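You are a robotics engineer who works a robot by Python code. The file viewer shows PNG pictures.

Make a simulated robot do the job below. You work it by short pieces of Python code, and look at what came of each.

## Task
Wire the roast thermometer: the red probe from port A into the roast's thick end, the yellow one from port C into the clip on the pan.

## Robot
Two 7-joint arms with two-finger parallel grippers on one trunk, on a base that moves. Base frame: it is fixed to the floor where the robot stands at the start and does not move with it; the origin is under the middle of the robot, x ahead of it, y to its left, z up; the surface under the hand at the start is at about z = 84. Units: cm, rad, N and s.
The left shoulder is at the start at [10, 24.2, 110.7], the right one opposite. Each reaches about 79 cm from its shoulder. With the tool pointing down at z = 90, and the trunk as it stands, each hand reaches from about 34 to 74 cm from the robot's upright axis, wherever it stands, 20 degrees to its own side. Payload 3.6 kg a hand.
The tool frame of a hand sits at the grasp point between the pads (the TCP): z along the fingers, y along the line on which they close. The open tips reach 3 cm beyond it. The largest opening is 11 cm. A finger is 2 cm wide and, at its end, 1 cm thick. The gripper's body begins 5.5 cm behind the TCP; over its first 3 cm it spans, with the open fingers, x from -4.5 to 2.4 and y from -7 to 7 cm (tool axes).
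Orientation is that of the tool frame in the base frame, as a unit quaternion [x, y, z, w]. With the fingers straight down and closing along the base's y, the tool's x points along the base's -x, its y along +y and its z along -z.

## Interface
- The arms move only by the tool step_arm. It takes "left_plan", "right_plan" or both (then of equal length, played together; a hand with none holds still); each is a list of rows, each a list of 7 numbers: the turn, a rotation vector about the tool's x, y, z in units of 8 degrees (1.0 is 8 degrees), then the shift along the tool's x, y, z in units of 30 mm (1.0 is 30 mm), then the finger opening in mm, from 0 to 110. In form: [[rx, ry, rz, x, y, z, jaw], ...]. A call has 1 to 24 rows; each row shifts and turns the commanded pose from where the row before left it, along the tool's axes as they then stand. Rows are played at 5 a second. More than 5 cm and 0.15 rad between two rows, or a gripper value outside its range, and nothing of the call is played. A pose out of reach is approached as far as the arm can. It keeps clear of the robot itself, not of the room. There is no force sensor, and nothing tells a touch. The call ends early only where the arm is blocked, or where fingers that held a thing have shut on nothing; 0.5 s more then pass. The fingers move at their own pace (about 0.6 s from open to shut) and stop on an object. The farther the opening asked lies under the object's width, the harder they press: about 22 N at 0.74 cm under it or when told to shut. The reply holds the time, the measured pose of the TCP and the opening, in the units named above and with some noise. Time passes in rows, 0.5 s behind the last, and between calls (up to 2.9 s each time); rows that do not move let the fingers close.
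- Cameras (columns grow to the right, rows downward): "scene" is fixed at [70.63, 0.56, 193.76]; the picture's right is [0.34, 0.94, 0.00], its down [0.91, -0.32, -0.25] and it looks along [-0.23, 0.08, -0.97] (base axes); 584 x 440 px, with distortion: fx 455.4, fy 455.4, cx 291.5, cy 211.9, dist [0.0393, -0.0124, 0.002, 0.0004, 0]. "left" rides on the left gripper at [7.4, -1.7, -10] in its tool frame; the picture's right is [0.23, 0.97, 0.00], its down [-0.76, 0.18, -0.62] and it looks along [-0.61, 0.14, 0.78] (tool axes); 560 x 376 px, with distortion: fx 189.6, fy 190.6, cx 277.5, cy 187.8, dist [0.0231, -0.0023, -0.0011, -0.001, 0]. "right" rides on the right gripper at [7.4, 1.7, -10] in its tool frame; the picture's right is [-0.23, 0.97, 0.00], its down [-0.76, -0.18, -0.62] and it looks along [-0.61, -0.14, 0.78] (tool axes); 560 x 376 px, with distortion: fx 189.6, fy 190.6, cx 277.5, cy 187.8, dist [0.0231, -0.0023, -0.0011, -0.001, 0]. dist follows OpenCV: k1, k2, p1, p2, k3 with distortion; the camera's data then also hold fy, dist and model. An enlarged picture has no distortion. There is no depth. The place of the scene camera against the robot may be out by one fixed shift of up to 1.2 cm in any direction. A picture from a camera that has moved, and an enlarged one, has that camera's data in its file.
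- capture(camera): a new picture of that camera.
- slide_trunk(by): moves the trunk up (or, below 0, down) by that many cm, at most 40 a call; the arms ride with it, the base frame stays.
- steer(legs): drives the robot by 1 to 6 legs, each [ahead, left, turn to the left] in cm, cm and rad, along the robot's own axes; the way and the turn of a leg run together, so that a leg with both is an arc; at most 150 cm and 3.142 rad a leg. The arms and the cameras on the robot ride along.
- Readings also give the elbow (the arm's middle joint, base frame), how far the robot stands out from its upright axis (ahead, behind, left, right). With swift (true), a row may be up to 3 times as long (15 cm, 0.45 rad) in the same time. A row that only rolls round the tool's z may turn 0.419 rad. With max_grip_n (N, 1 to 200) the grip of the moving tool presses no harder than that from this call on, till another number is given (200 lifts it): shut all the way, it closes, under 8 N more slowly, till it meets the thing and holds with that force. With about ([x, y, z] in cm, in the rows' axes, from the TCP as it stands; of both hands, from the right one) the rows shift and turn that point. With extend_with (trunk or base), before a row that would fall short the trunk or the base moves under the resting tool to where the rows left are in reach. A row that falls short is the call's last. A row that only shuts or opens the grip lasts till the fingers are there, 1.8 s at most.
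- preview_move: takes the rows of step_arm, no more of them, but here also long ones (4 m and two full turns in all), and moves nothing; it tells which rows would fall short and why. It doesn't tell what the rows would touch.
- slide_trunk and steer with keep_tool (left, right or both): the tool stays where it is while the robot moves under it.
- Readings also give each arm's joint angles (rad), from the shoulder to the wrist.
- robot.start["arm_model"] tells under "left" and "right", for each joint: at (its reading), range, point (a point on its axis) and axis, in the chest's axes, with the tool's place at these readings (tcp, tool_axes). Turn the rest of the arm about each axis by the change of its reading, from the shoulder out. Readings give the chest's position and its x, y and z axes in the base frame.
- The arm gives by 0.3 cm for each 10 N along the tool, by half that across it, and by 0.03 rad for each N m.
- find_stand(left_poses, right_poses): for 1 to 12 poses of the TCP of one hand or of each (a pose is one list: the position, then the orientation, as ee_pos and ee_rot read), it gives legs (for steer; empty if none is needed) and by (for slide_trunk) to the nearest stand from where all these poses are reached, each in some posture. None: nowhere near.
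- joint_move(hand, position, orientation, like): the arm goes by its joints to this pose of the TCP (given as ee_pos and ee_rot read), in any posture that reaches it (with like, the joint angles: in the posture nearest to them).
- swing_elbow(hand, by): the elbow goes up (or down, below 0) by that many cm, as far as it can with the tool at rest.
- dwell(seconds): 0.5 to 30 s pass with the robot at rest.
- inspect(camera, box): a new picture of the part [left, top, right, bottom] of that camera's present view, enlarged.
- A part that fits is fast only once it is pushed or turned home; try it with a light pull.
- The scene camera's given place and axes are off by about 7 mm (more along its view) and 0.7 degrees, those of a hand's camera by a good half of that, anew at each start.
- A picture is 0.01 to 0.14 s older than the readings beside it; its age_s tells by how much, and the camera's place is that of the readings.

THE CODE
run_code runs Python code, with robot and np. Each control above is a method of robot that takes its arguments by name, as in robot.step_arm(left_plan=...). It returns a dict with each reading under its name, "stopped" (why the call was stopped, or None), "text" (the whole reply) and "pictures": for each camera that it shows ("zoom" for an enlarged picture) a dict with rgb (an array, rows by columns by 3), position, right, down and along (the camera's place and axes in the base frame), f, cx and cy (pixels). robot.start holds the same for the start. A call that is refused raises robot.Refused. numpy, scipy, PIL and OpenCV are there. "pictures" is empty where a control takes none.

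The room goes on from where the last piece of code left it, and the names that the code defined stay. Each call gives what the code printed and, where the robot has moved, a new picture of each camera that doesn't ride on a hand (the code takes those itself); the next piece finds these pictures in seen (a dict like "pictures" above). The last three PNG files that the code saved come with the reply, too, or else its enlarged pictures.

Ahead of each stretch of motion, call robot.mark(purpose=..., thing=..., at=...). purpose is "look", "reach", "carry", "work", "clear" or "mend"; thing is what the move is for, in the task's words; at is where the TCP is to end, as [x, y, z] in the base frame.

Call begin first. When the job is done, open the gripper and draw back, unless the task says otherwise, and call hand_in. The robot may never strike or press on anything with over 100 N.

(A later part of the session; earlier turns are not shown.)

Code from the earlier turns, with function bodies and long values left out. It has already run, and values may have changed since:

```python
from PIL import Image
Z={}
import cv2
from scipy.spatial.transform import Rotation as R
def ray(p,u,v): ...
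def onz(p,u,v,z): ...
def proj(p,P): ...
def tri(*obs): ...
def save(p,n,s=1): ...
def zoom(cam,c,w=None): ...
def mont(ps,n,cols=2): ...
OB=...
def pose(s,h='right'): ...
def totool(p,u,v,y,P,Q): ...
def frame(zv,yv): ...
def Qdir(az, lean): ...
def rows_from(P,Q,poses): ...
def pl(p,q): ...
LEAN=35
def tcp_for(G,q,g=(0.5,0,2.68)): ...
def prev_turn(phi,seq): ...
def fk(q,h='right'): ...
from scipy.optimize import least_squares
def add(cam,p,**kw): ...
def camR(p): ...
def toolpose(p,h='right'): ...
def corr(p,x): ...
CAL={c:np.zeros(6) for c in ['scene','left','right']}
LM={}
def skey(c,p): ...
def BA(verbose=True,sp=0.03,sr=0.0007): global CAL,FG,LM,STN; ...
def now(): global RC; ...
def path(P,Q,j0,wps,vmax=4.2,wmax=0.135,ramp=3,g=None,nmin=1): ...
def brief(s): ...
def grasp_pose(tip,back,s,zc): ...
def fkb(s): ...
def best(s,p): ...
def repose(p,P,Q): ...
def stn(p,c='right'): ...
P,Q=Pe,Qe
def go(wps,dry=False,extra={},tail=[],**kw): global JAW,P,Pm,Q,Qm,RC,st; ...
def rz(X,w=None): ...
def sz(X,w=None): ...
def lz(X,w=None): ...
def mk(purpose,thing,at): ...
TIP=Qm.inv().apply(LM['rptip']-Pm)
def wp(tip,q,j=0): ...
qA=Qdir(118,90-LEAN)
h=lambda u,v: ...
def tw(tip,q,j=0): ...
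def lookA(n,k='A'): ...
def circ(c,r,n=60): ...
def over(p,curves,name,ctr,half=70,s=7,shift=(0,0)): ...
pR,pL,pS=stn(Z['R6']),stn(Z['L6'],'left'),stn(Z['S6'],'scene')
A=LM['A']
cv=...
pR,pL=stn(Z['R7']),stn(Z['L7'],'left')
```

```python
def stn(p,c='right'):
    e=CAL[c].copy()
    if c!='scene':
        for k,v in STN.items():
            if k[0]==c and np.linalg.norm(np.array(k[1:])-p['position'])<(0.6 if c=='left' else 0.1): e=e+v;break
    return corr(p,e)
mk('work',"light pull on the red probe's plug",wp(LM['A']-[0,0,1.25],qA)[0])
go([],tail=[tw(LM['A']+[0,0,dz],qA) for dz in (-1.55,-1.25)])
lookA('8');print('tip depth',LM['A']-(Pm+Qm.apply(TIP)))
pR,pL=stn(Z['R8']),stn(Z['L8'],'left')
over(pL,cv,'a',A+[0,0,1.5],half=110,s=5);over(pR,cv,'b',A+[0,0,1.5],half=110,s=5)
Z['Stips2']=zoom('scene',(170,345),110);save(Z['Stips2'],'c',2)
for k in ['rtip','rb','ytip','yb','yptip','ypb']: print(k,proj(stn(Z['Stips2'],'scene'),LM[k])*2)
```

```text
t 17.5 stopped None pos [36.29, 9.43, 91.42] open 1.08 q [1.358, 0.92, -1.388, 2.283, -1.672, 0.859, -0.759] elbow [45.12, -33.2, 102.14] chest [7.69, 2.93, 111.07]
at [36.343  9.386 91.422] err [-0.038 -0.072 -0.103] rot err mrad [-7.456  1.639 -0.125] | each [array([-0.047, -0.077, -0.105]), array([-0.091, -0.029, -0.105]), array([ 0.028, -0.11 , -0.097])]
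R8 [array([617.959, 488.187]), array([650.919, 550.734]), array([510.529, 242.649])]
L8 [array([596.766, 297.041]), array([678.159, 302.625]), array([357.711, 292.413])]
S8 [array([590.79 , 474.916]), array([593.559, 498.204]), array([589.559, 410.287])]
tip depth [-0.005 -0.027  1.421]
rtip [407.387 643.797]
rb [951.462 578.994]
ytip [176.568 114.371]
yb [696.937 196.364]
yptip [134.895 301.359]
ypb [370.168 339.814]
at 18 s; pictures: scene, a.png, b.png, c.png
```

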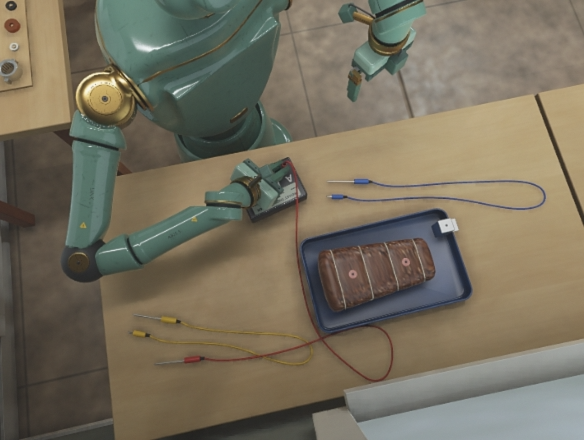

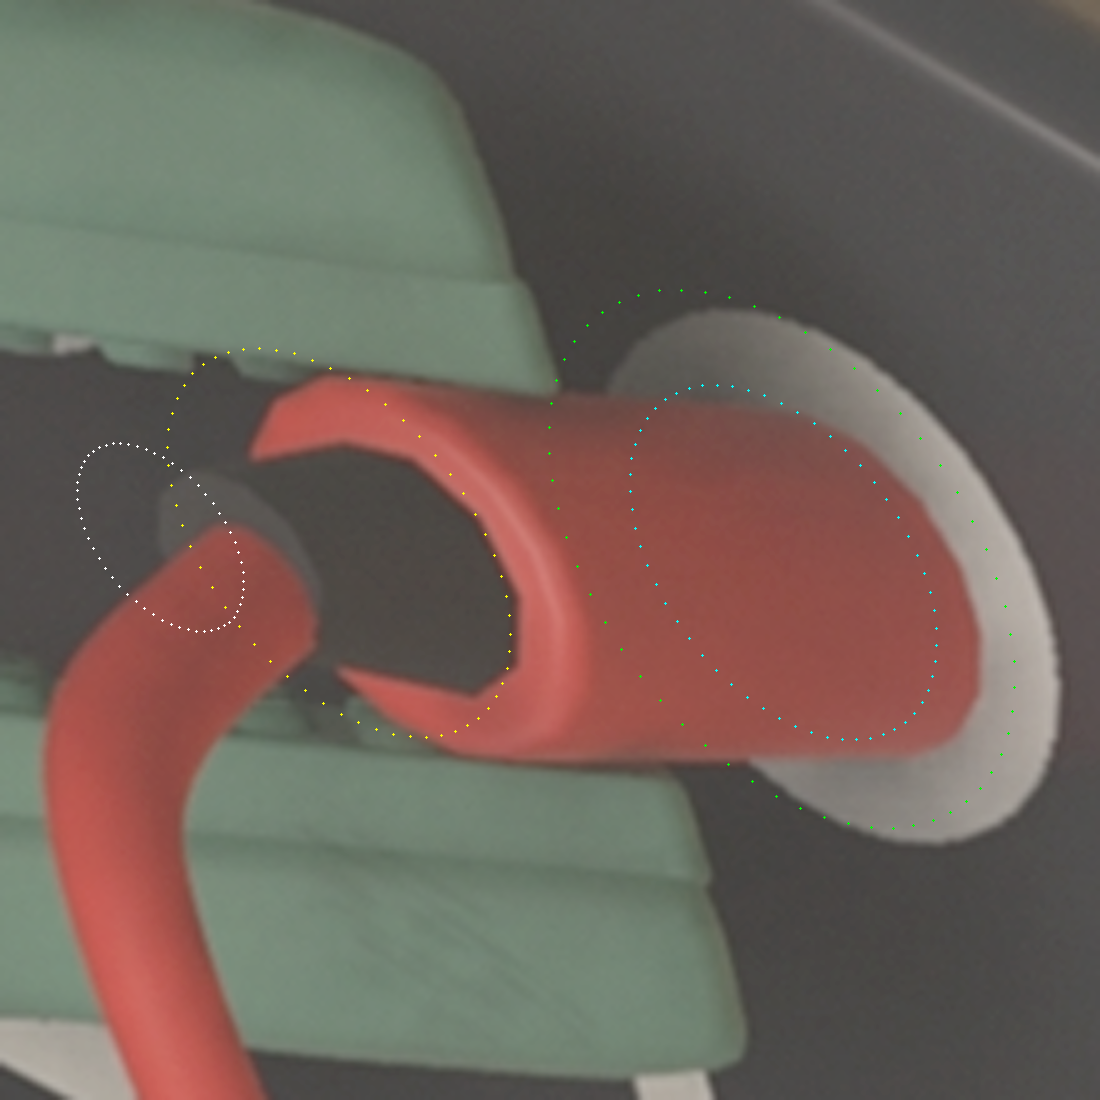

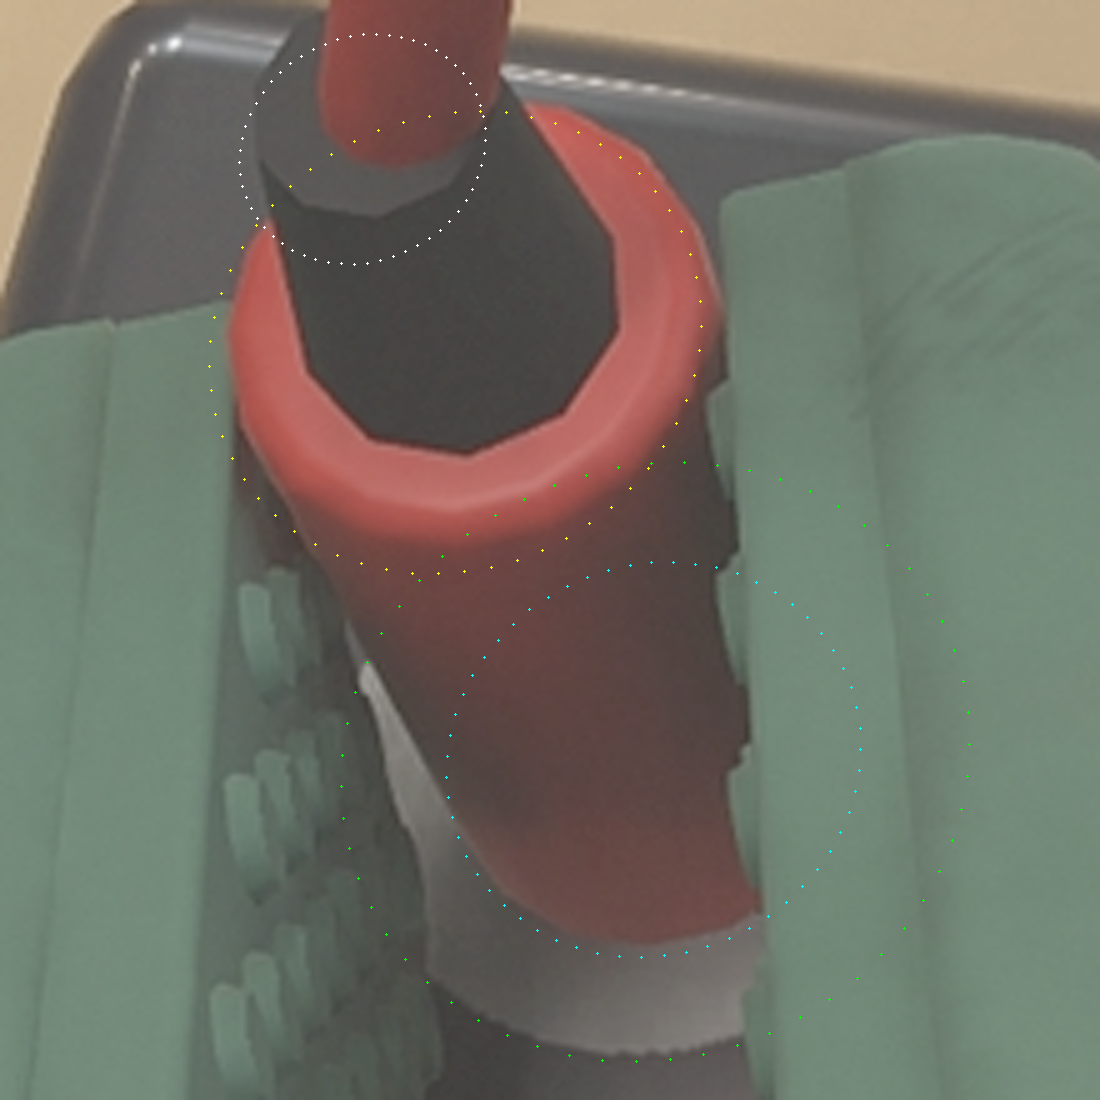

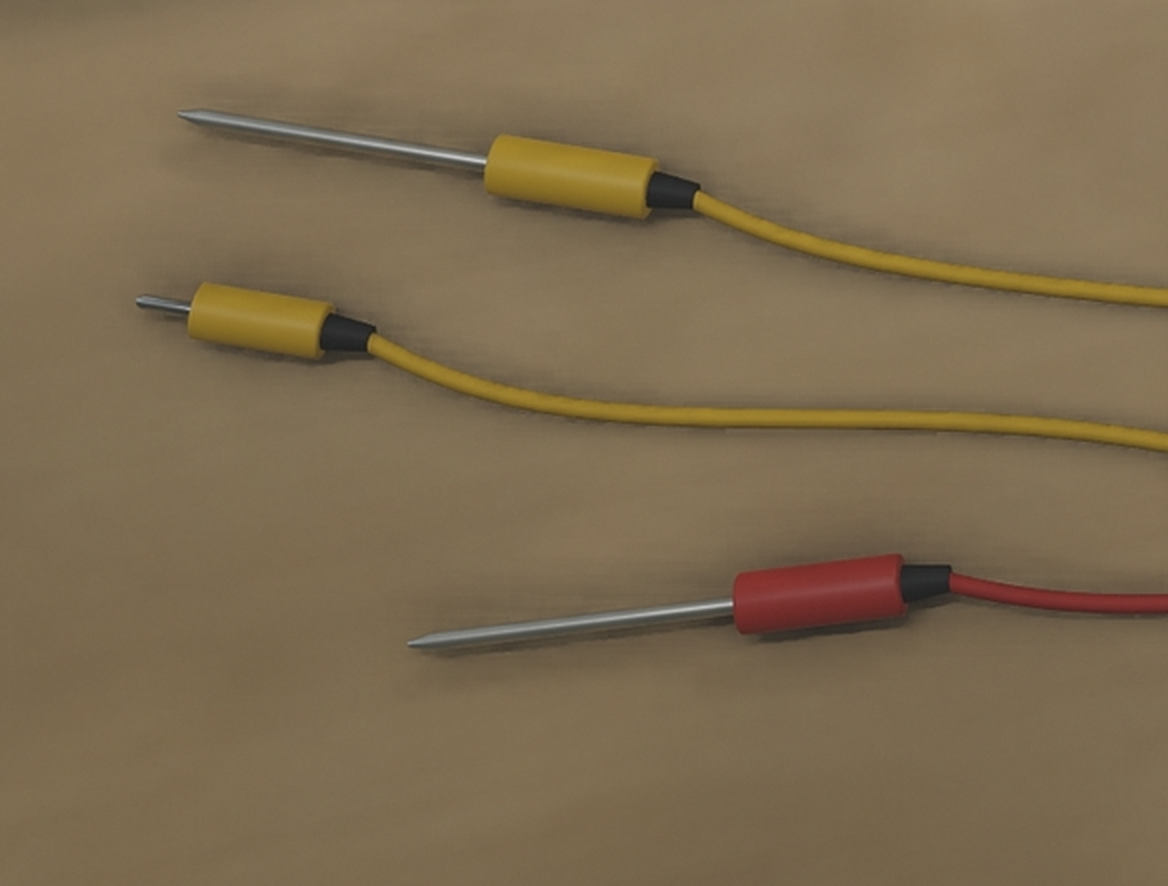

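```python
pg,qg=grasp_pose(LM['rtip'],LM['rb'],6.95+2.55,84.22)
pre=pg+[0,0,4.0]
p0=P-np.array([0,0,0.1]);pb=p0+Q.apply([0,0,-4.0])+[0,0,0.8]
W=[(pb,Q,32),(np.array([55,-10,98.]),Qdir(97,10),33),(pre+[-1.5,1,2.5],qg,34),(pre,qg,34)]
if go(W,dry=True):
    mk('clear',"red probe's plug",pb)
    go([],tail=[(p0,Q,20),(p0,Q,30),(p0+(pb-p0)*0.35,Q,32),(pb,Q,32)])
    mk('reach',"red probe",pre)
    go(W[1:],ramp=2)
    Z['R9']=rz(LM['rtip']*0.3+LM['rb']*0.7,130);save(Z['R9'],'a',2)
    for k in ['rtip','rb']: print(k,proj(stn(Z['R9']),LM[k])*2)
    Z['L9']=lz(LM['A']+[0,0,1]);save(Z['L9'],'b',2)
    Z['S9']=sz(LM['B']+[3,0,0]);save(Z['S9'],'c',2)
```

```text
18 rows; every row is in reach
t 18.9 stopped None pos [37.62, 6.5, 94.49] open 3.26 q [1.388, 1.035, -1.307, 2.309, -1.515, 0.929, -0.885] elbow [43.61, -36.19, 103.92] chest [7.65, 2.98, 111.09]
at [37.764  6.459 94.605] err [-0.155 -0.106  0.086] rot err mrad [-0.227  3.396 -2.179] | each [array([-0.101, -0.053,  0.076]), array([-0.299, -0.065, -0.029]), array([-0.08 , -0.216,  0.215])]
t 22.4 stopped None pos [70.33, -21.0, 91.32] open 3.26 q [1.944, 0.658, -2.058, 1.0, -2.436, 2.243, -1.491] elbow [48.66, -25.34, 113.5] chest [7.61, 2.96, 111.23]
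at [ 70.342 -21.02   91.314] err [-0.08  -0.056  0.063] rot err mrad [-0.695  3.79  -3.934] | each [array([-0.04 , -0.023,  0.023]), array([-0.092, -0.036,  0.069]), array([-0.121, -0.119,  0.109])]
rtip [674.032 694.229]
rb [476.662 122.116]
at 22 s; pictures: scene, a.png, b.png, c.png
```

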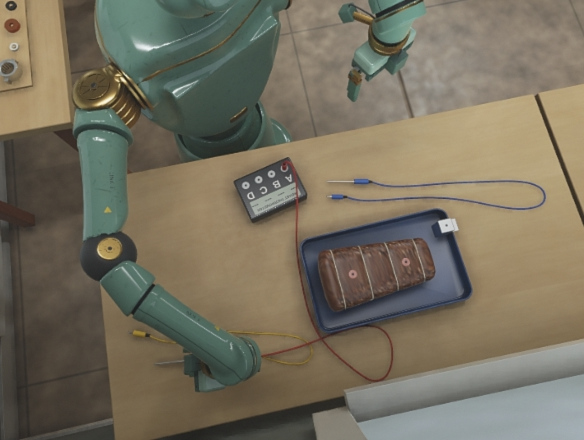

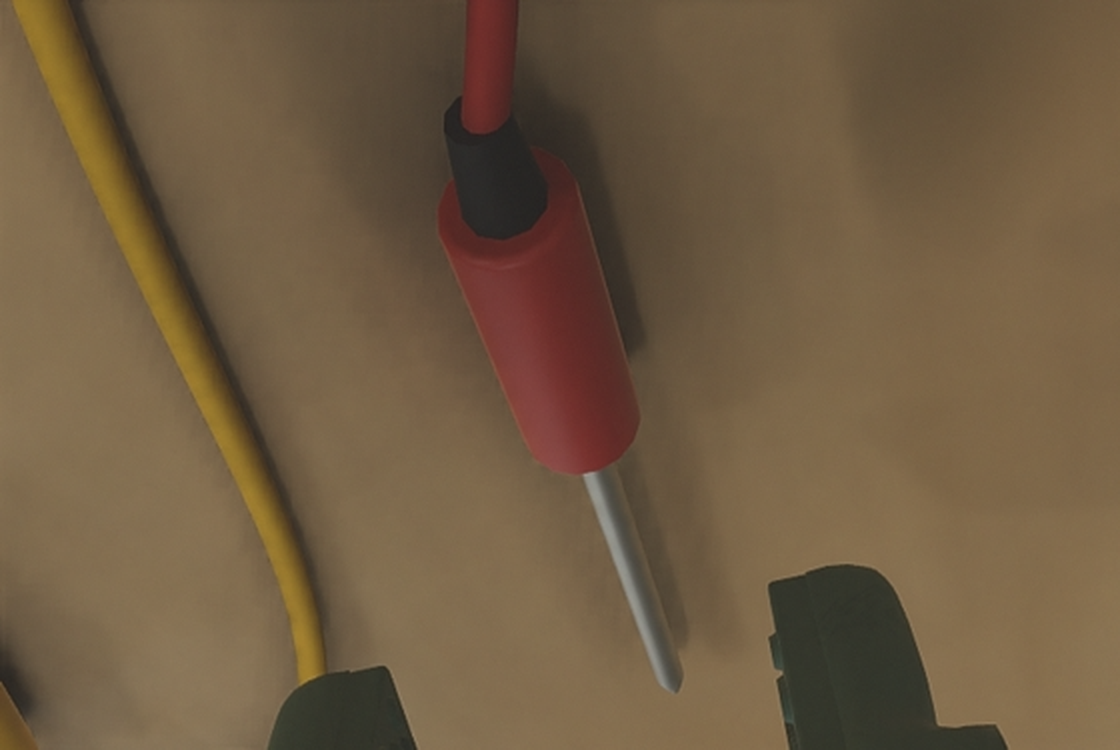

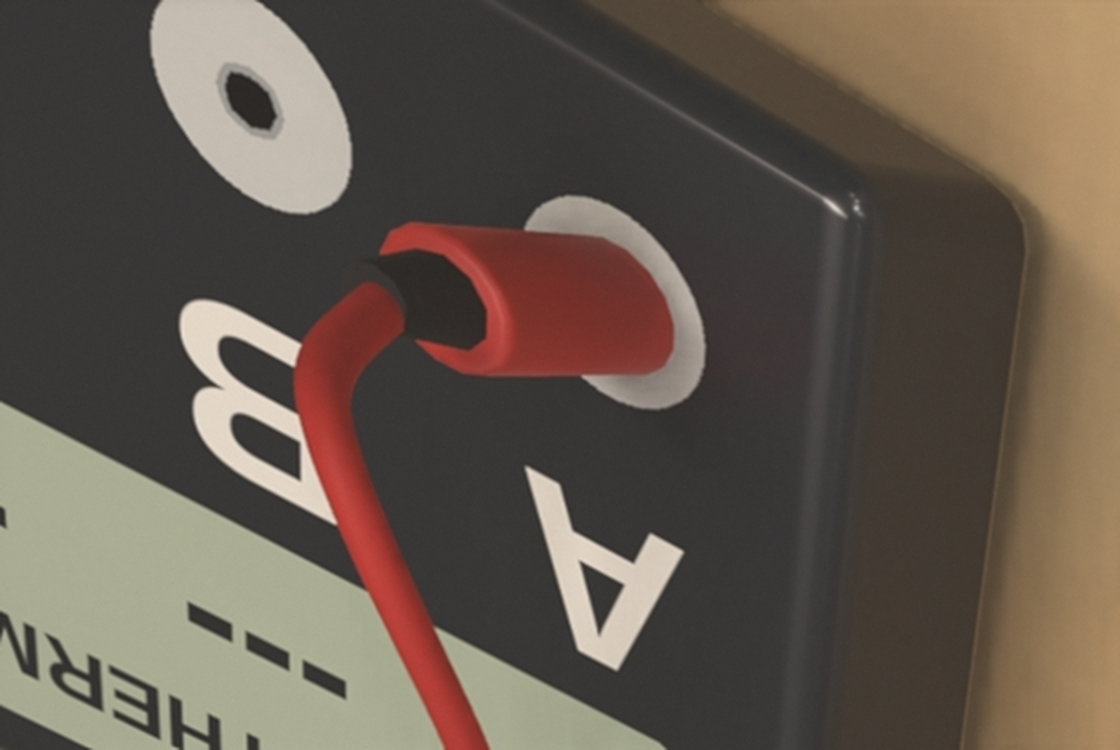

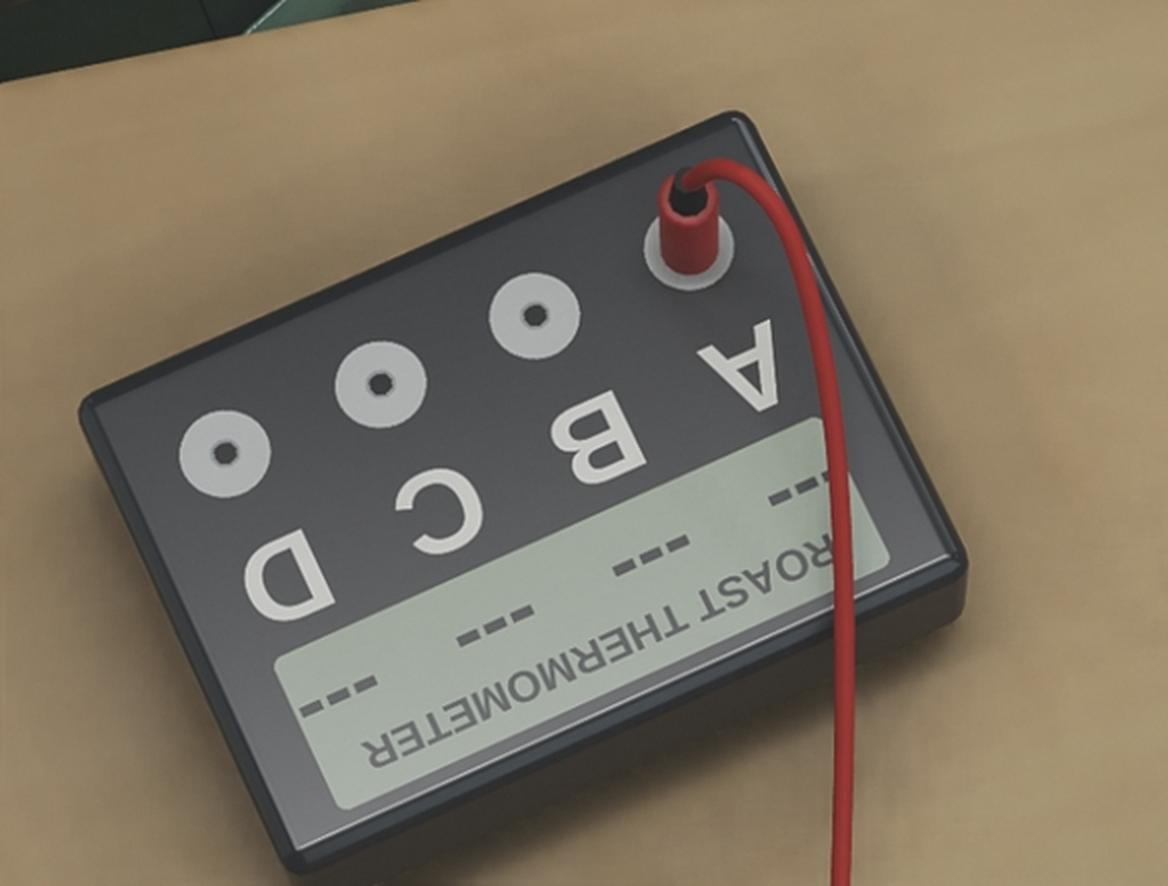

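```python
P=P+np.array([-0.08,-0.05,0.04])
mk('reach',"red probe",pg)
go([(pg,qg,26)],vmax=1.8,ramp=2,tail=[(pg,qg,0)])
Z['R10']=rz((LM['rtip']+LM['rb'])/2);save(Z['R10'],'a',2)
Z['S10']=sz(LM['rtip']);save(Z['S10'],'b',2)
for k in ['rtip','rb']: print(k,proj(stn(Z['R10']),LM[k])*2,proj(stn(Z['S10'],'scene'),LM[k])*2,Qm.inv().apply(LM[k]-Pm))
# tilt of the pink discs on the roast, from the earlier pictures
def disc_pts(p,X):
    c=proj(p,X);im=p['rgb'].astype(float);g=cv2.GaussianBlur(im.sum(2),(0,0),0.6);pts=[]
    from scipy.ndimage import map_coordinates
    for t in np.linspace(0,2*np.pi,40,endpoint=False):
        e=proj(p,X+[np.cos(t),np.sin(t),0])-c;s=np.linspace(0.6,1.3,80);uv=c+s[:,None]*e
        v=map_coordinates(g,[uv[:,1],uv[:,0]],order=3);i=np.argmin(np.gradient(v));pts.append(uv[i])
    return pts
for k in ['thick','thin']:
    D=[(stn(o[1],o[0]),disc_pts(stn(o[1],o[0]),LM[k])) for o in OB[k]]
    def f(x):
        n=np.array([x[3],x[4],1]);res=[]
        for p,pts in D:
            for uv in pts:
                o,d=ray(p,*uv);X=o+d*((x[:3]-o)@n)/(d@n);res.append(np.linalg.norm(X-x[:3])-x[5])
        return res
    s=least_squares(f,np.r_[LM[k],0,0,0.9],loss='soft_l1',f_scale=0.02);print(k,s.x,np.std(s.fun))
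```

```text
t 24.0 stopped None pos [70.5, -20.86, 87.0] open 1.19 q [1.841, 0.635, -2.019, 0.946, -2.421, 2.157, -1.431] elbow [49.17, -24.08, 111.02] chest [7.61, 2.96, 111.23]
at [ 70.524 -20.825  87.123] err [ 0.101  0.139 -0.128] rot err mrad [-2.668  4.871 -2.755] | each [array([ 0.083,  0.164, -0.122]), array([ 0.078,  0.104, -0.251]), array([ 0.148,  0.14 , -0.013])]
rtip [642.726 559.655] [580.139 445.107] [-7.293 -0.029  7.98 ]
rb [392.98   38.402] [1197.951  371.522] [ 2.122 -0.061  1.359]
thick [64.787 17.188 92.557  0.007  0.109  0.9  ] 0.010751665125610578
thin [66.078 29.508 91.19  -0.002  0.102  0.89 ] 0.08635410024110213
at 24 s; pictures: scene, a.png, b.png
```

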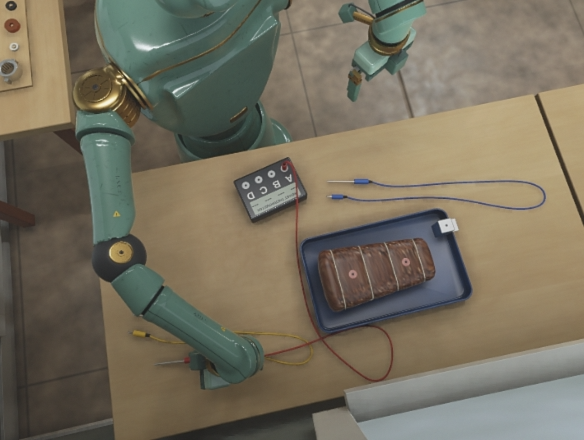

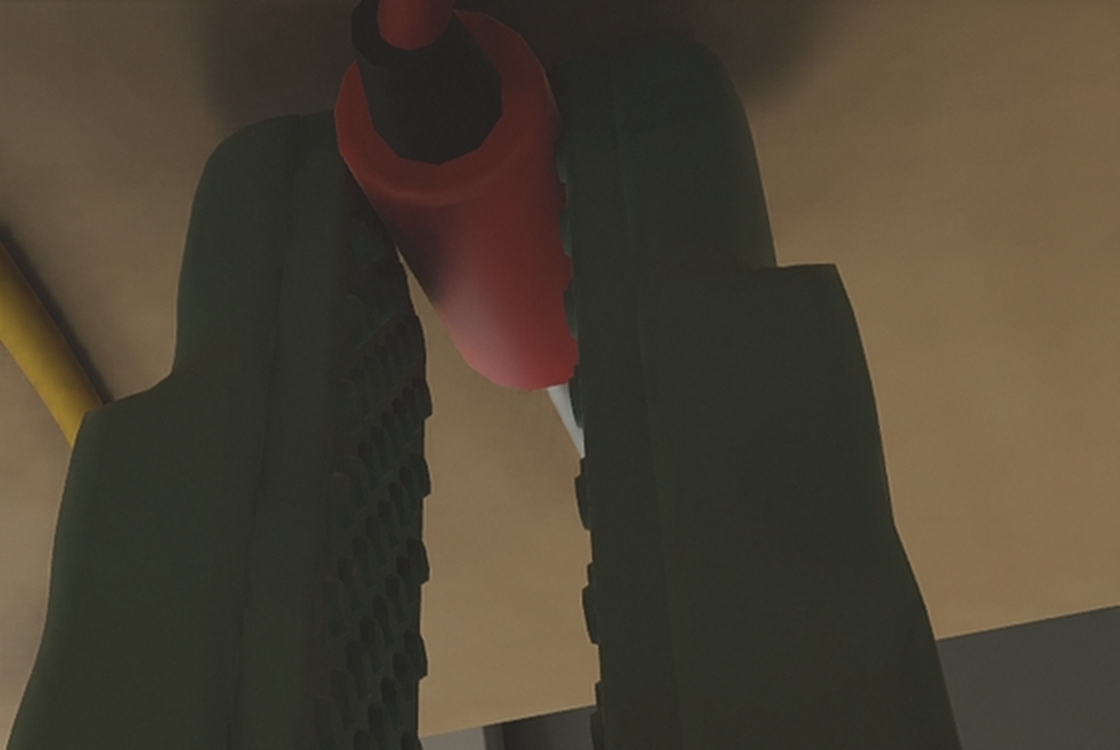

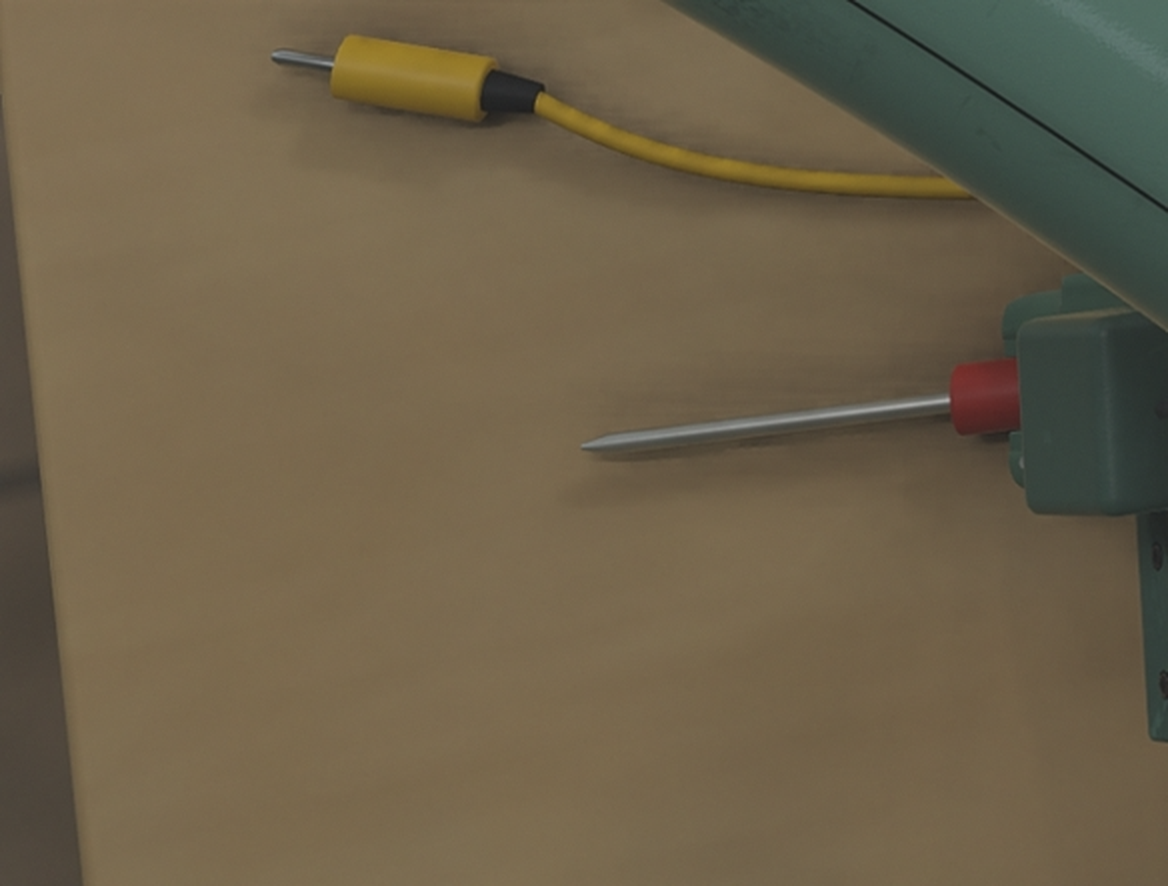

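```python
TIP=Qm.inv().apply(LM['rtip']-Pm);BACK=Qm.inv().apply(LM['rb']-Pm)
# move the model sideways to where the picture shows the boot's end
pR=stn(Z['R10']);o,d=ray(pR,*h(404,20));X=o+d*((LM['rb']-o)@d);dl=Qm.inv().apply(X-LM['rb']);print(dl)
TIP+=dl;BACK+=dl;TIP[1]=0;BACK[1]=0;print(TIP,BACK)
TH=np.array([64.787,17.19,92.58]);nT=np.array([0.011,0.109,1]);nT/=np.linalg.norm(nT)
qT=Qdir(84,90-LEAN-6.2)
hov=TH+1.8*nT+qT.apply([0,1.2,0])
GP=np.array([0.5,0,2.6])
W=[(P+[0,1.5,6],Qdir(77.5,-28),0),wp([68,-5,95.5],Qdir(81,22)),wp(hov+[0.6,-3,1.6],Qdir(84,46)),wp(hov,qT)]
if go(W,dry=True,g=GP,vmax=3.6):
    mk('carry',"red probe to the roast's thick end",W[-1][0])
    go(W,g=GP,vmax=3.6)
    Z['R11']=rz(TH+[0,0,6]);Z['S11']=sz(TH+[0,0,5]);Z['R11w']=rz(TH,200)
    save(Z['R11'],'a',2);save(Z['R11w'],'b',2);save(Z['S11'],'c',2)
    for c,z in (('right','R11'),('scene','S11')):
        print(z,[proj(stn(Z[z],c),X)*2 for X in (TH,Pm+Qm.apply(TIP),Pm+Qm.apply(BACK))])
```

```text
[0.074 0.077 0.046]
[-7.219  0.     8.025] [2.196 0.    1.404]
16 rows; every row is in reach
t 27.8 stopped None pos [65.75, 16.1, 105.13] open 1.19 q [1.642, 0.518, -1.059, 1.318, -1.904, 1.367, -0.764] elbow [49.27, -20.97, 107.45] chest [7.57, 3.0, 110.99]
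at [ 65.787  16.049 105.125] err [-0.079  0.065  0.038] rot err mrad [-3.41   7.287 -0.651] | each [array([-0.159,  0.156, -0.056]), array([-0.116,  0.117,  0.043]), array([ 0.062, -0.105,  0.154])]
R11 [array([655.337, 454.873]), array([727.48 , 395.855]), array([ 484.434, -134.233])]
S11 [array([551.122, 473.716]), array([590.769, 516.564]), array([765.562, 426.858])]
at 28 s; pictures: scene, a.png, b.png, c.png
```

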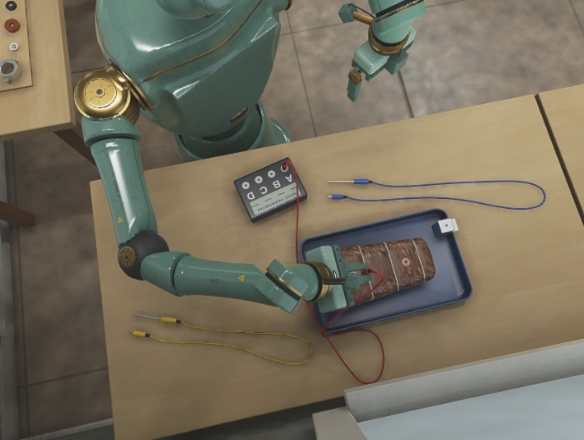

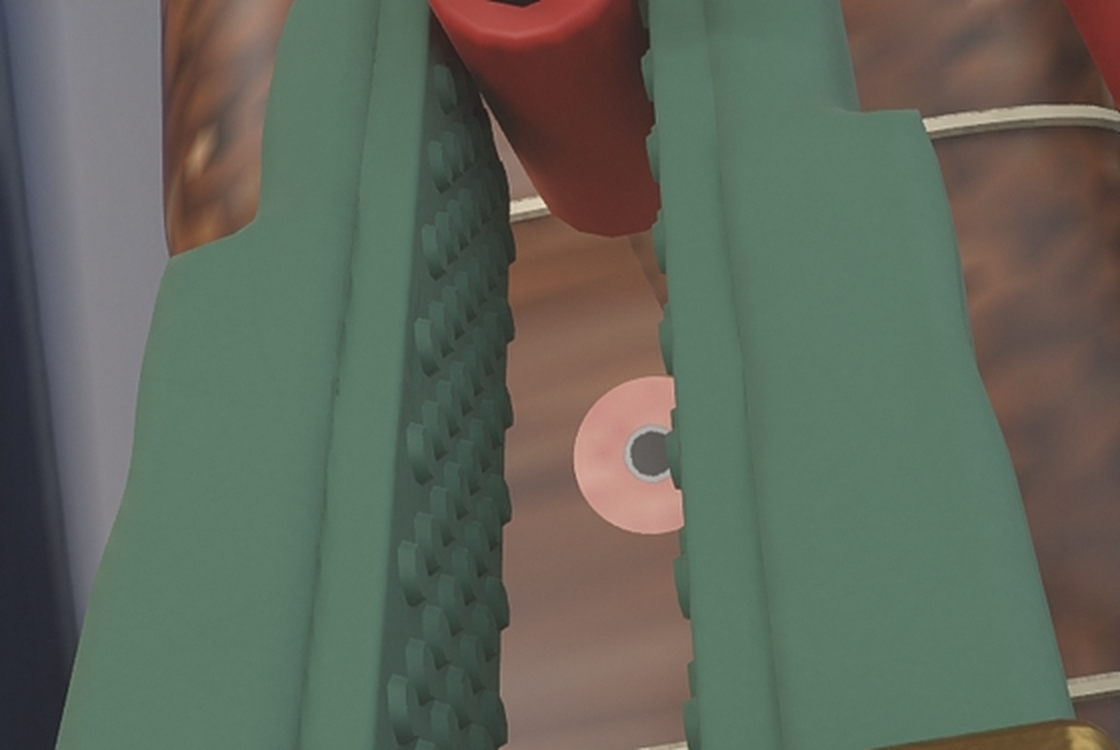

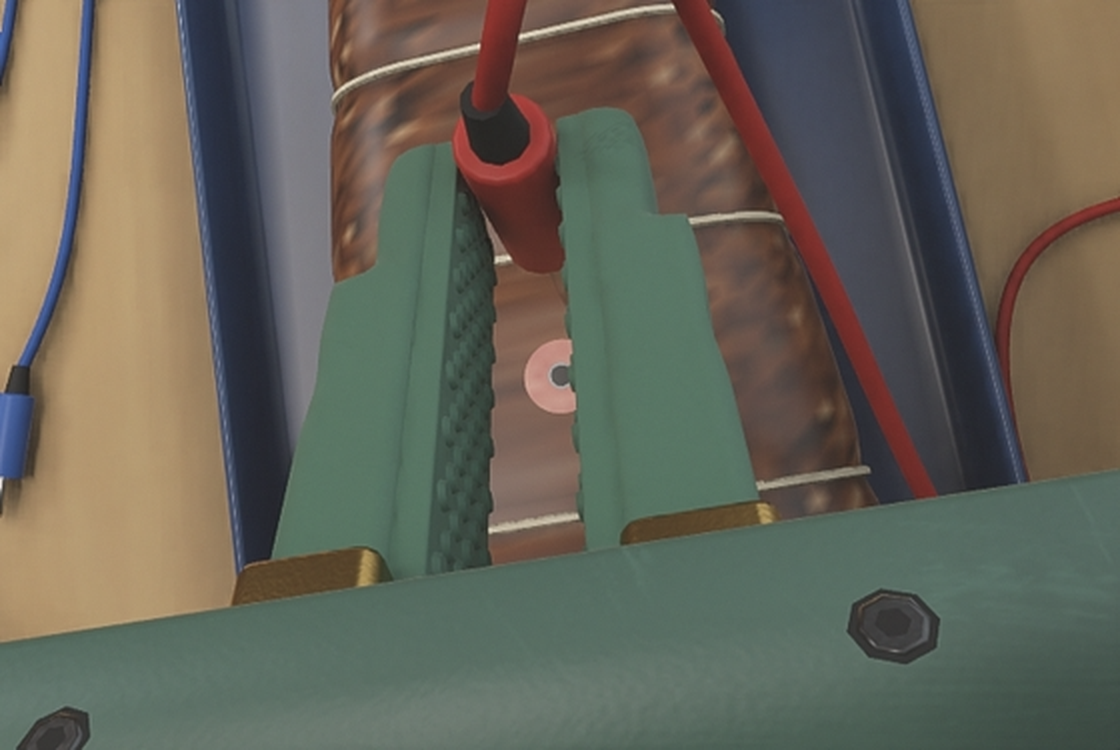

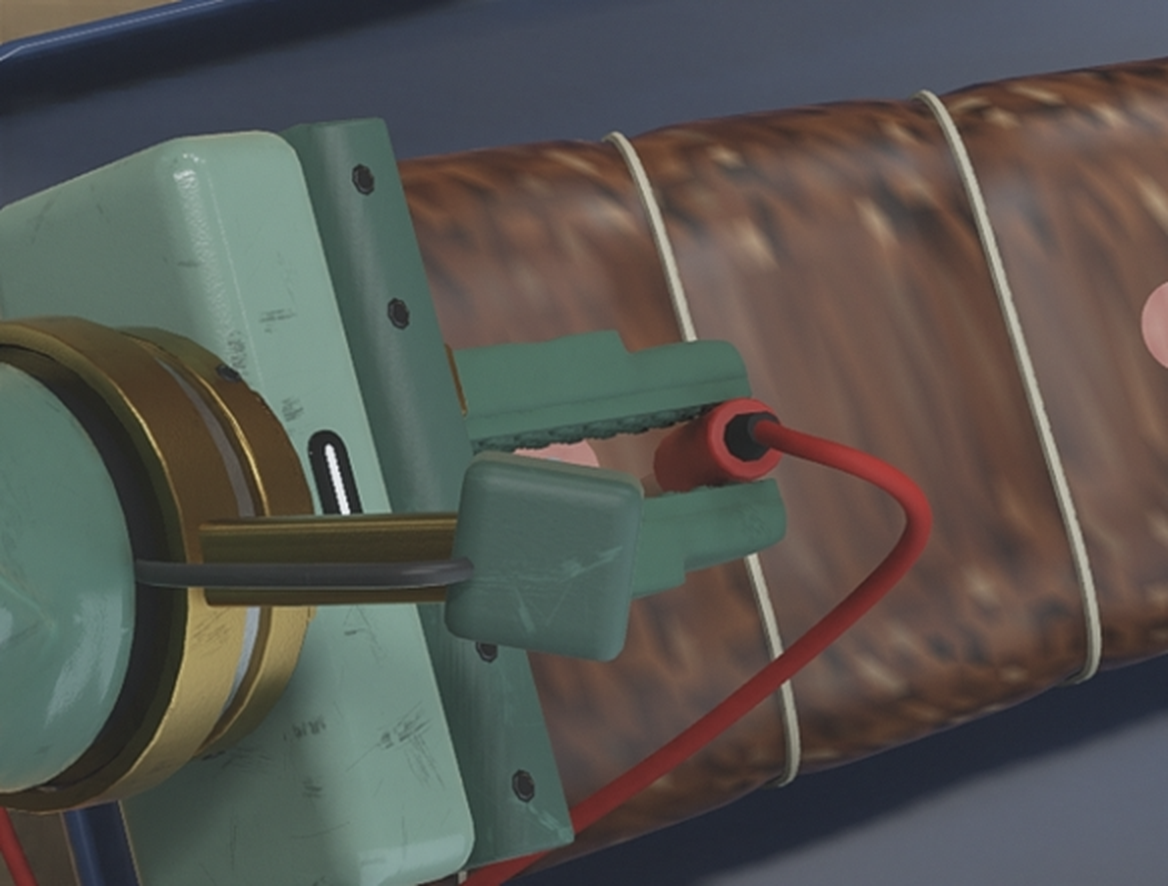

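```python
def probe_curves(Pt,Qt,tip,back,pin=6.95,hl=3.56,hr=0.65,pr=0.2):
    a=(back-tip)/np.linalg.norm(back-tip);e1=np.cross(a,[0,1,0]);e1/=np.linalg.norm(e1);e2=np.cross(a,e1)
    t=np.linspace(0,2*np.pi,60)
    def ring(s,r,n=1): return Pt+Qt.apply(tip+a*s+r*(np.cos(t[::n])[:,None]*e1+np.sin(t[::n])[:,None]*e2))
    return [(ring(pin,hr),(0,255,255)),(ring(pin+hl,hr),(255,255,0)),(ring(np.linalg.norm(back-tip),0.28),(255,255,255))]+[(ring(s,pr,3),(0,255,0)) for s in np.arange(0.6,pin,1.2)]+[(ring(0,0.01),(255,0,0))]
P10,Q10=toolpose(Z['R10'])
over(stn(Z['R10']),probe_curves(P10,Q10,TIP,BACK),'a',P10+Q10.apply(TIP*.4+BACK*.6),half=140,s=4)
Z['R11b']=rz(Pm+Qm.apply(TIP*.4+BACK*.6))
over(stn(Z['R11b']),probe_curves(Pm,Qm,TIP,BACK),'b',Pm+Qm.apply(TIP*.4+BACK*.6),half=140,s=4)
over(stn(Z['S11'],'scene'),probe_curves(Pm,Qm,TIP,BACK),'c',Pm+Qm.apply(TIP*.4+BACK*.6),half=80,s=7)
```

```text
at 28 s; pictures: a.png, b.png, c.png
```

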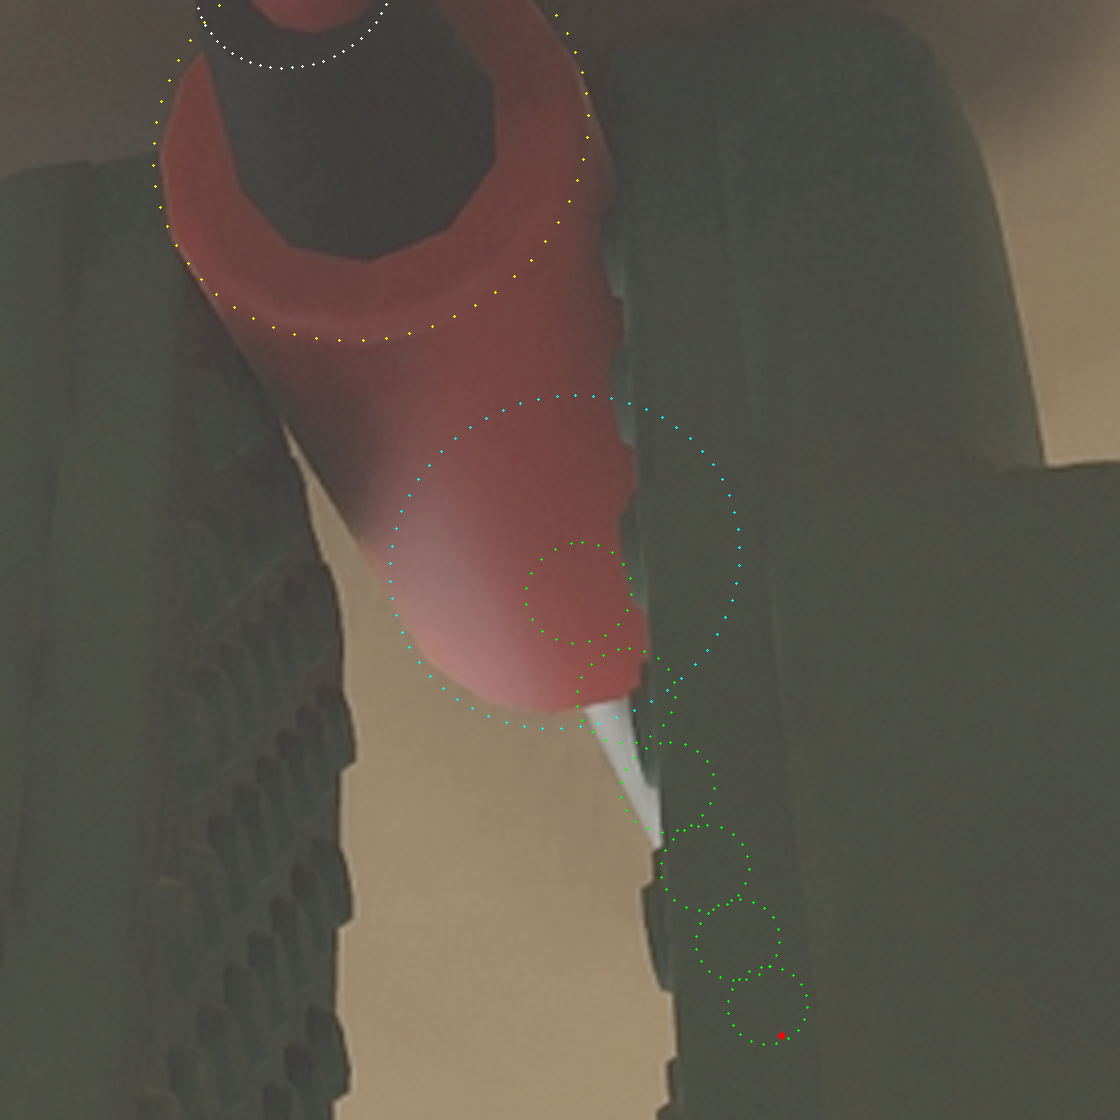

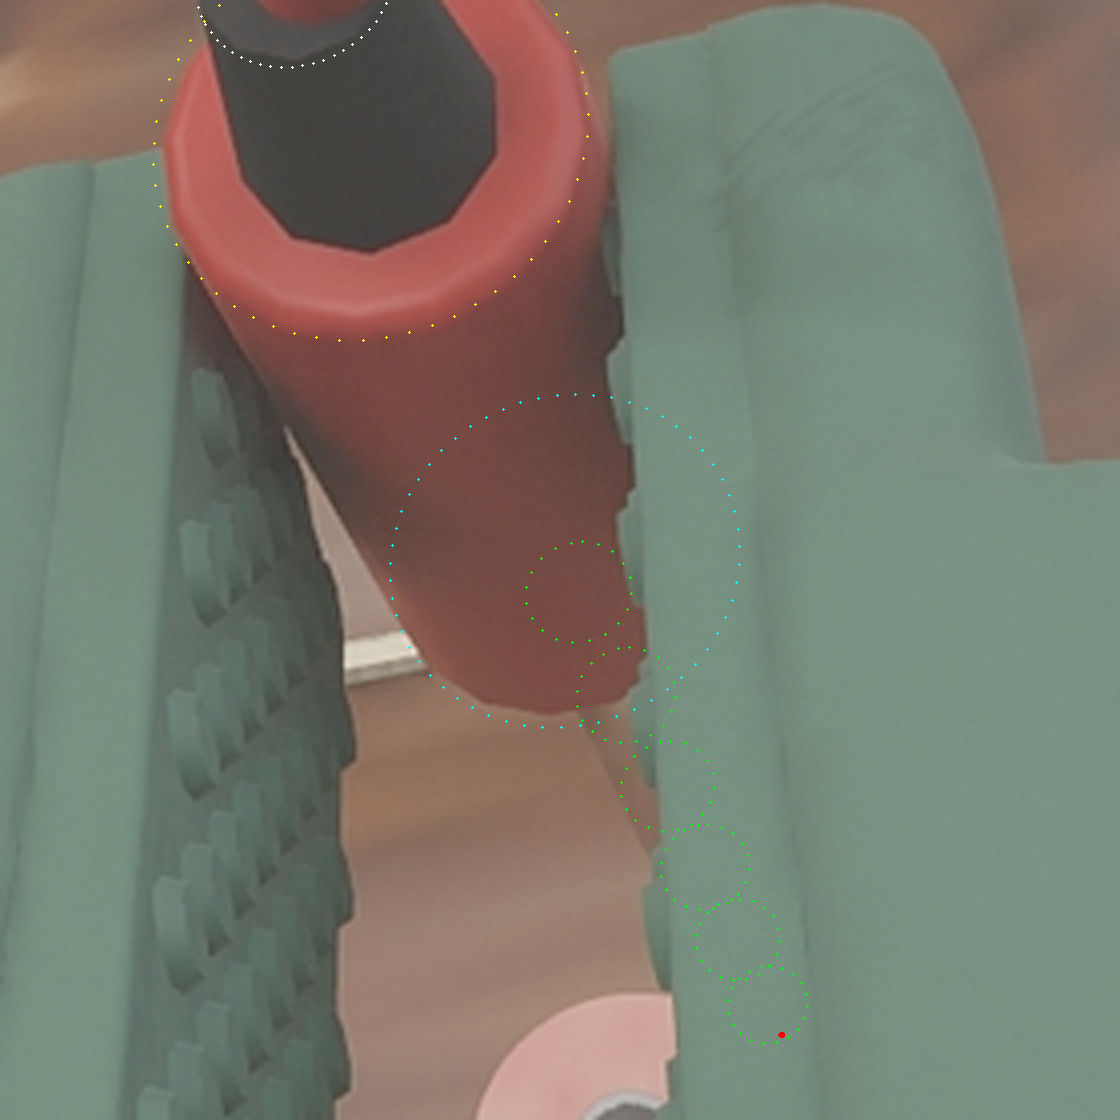

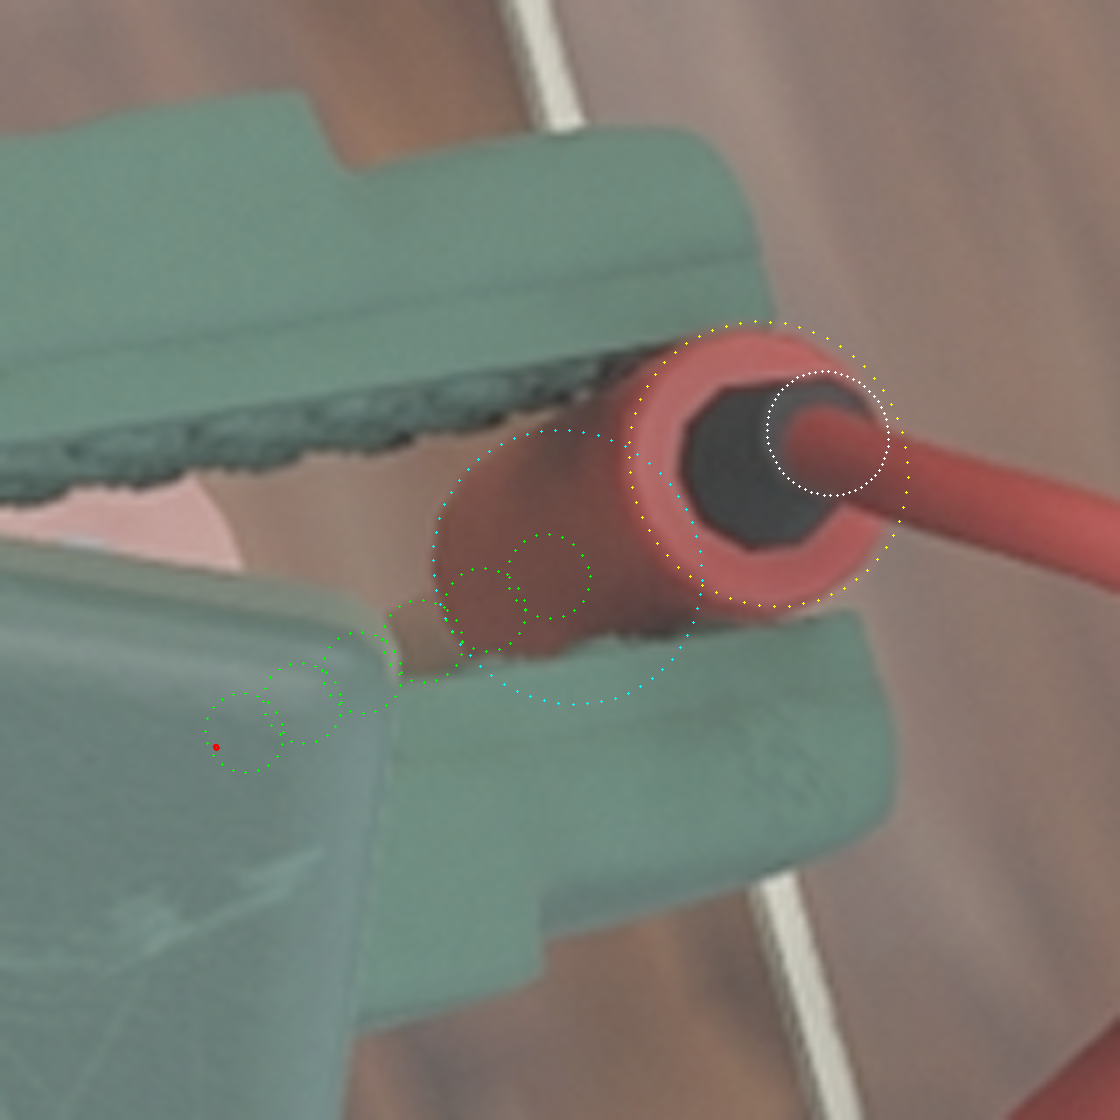

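```python
upk=np.array([-0.574,0,-0.819]);TIP=TIP+0.045*upk;BACK=BACK-0.03*upk
pR=stn(Z['R11']);o,d=ray(pR,*h(652,454.5));Xh=o+d*((TH-o)@nT)/(d@nT);print('hole seen at',Xh)
# where the tip truly is, against the hole
tipnow=Pm+Qm.apply(TIP)+(TH-Xh);OFF=P+Q.apply(TIP)-tipnow;print(OFF)
ax=Qm.apply(BACK-TIP);ax/=np.linalg.norm(ax);dq=R.from_rotvec(np.cross(ax,nT));print(ax,dq.as_rotvec());qT2=dq*Q
mk('work',"red probe into the roast's thick end",wp(TH-1.2*nT,qT2)[0])
yv=Q.apply([0,1,0])
go([],tail=[tw(TH+dz*nT+dy*yv,qT2) for dz,dy in ((1.45,0.6),(0.95,0.1),(0.5,0),(0.1,0),(-0.3,0),(-0.75,0),(-1.2,0))])
def lookP(n,H,nv):
    Z['R'+n]=rz(Pm+Qm.apply(TIP*.35+BACK*.65));Z['S'+n]=sz(H+[0,0,4]);Z['Rw'+n]=rz(H,220)
    cvs=probe_curves(Pm,Qm,TIP,BACK)
    over(stn(Z['R'+n]),cvs,'a',Pm+Qm.apply(TIP*.4+BACK*.6),half=140,s=4)
    over(stn(Z['S'+n],'scene'),cvs,'c',Pm+Qm.apply(TIP*.4+BACK*.6),half=110,s=5);save(Z['Rw'+n],'b',2)
    e=H-(Pm+Qm.apply(TIP));print('depth',e@nv,'side',e-nv*(e@nv))
lookP('12',TH,nT)
```

```text
hole seen at [64.748 17.212 92.578]
[ 0.117 -0.007 -0.035]
[0.019 0.115 0.993] [ 0.007 -0.008  0.001]
t 29.5 stopped None pos [64.53, 15.85, 102.16] open 1.19 q [1.56, 0.557, -1.054, 1.415, -1.923, 1.292, -0.714] elbow [49.0, -22.06, 105.63] chest [7.52, 3.01, 111.0]
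at [ 64.591  15.857 102.151] err [-0.086  0.11   0.096] rot err mrad [ 2.925  7.088 -0.475] | each [array([-0.136,  0.173,  0.028]), array([-0.146,  0.103,  0.105]), array([0.04 , 0.034, 0.175])]
depth 1.1228678383627937 side [ 0.044 -0.126  0.013]
at 30 s; pictures: scene, a.png, c.png, b.png
```

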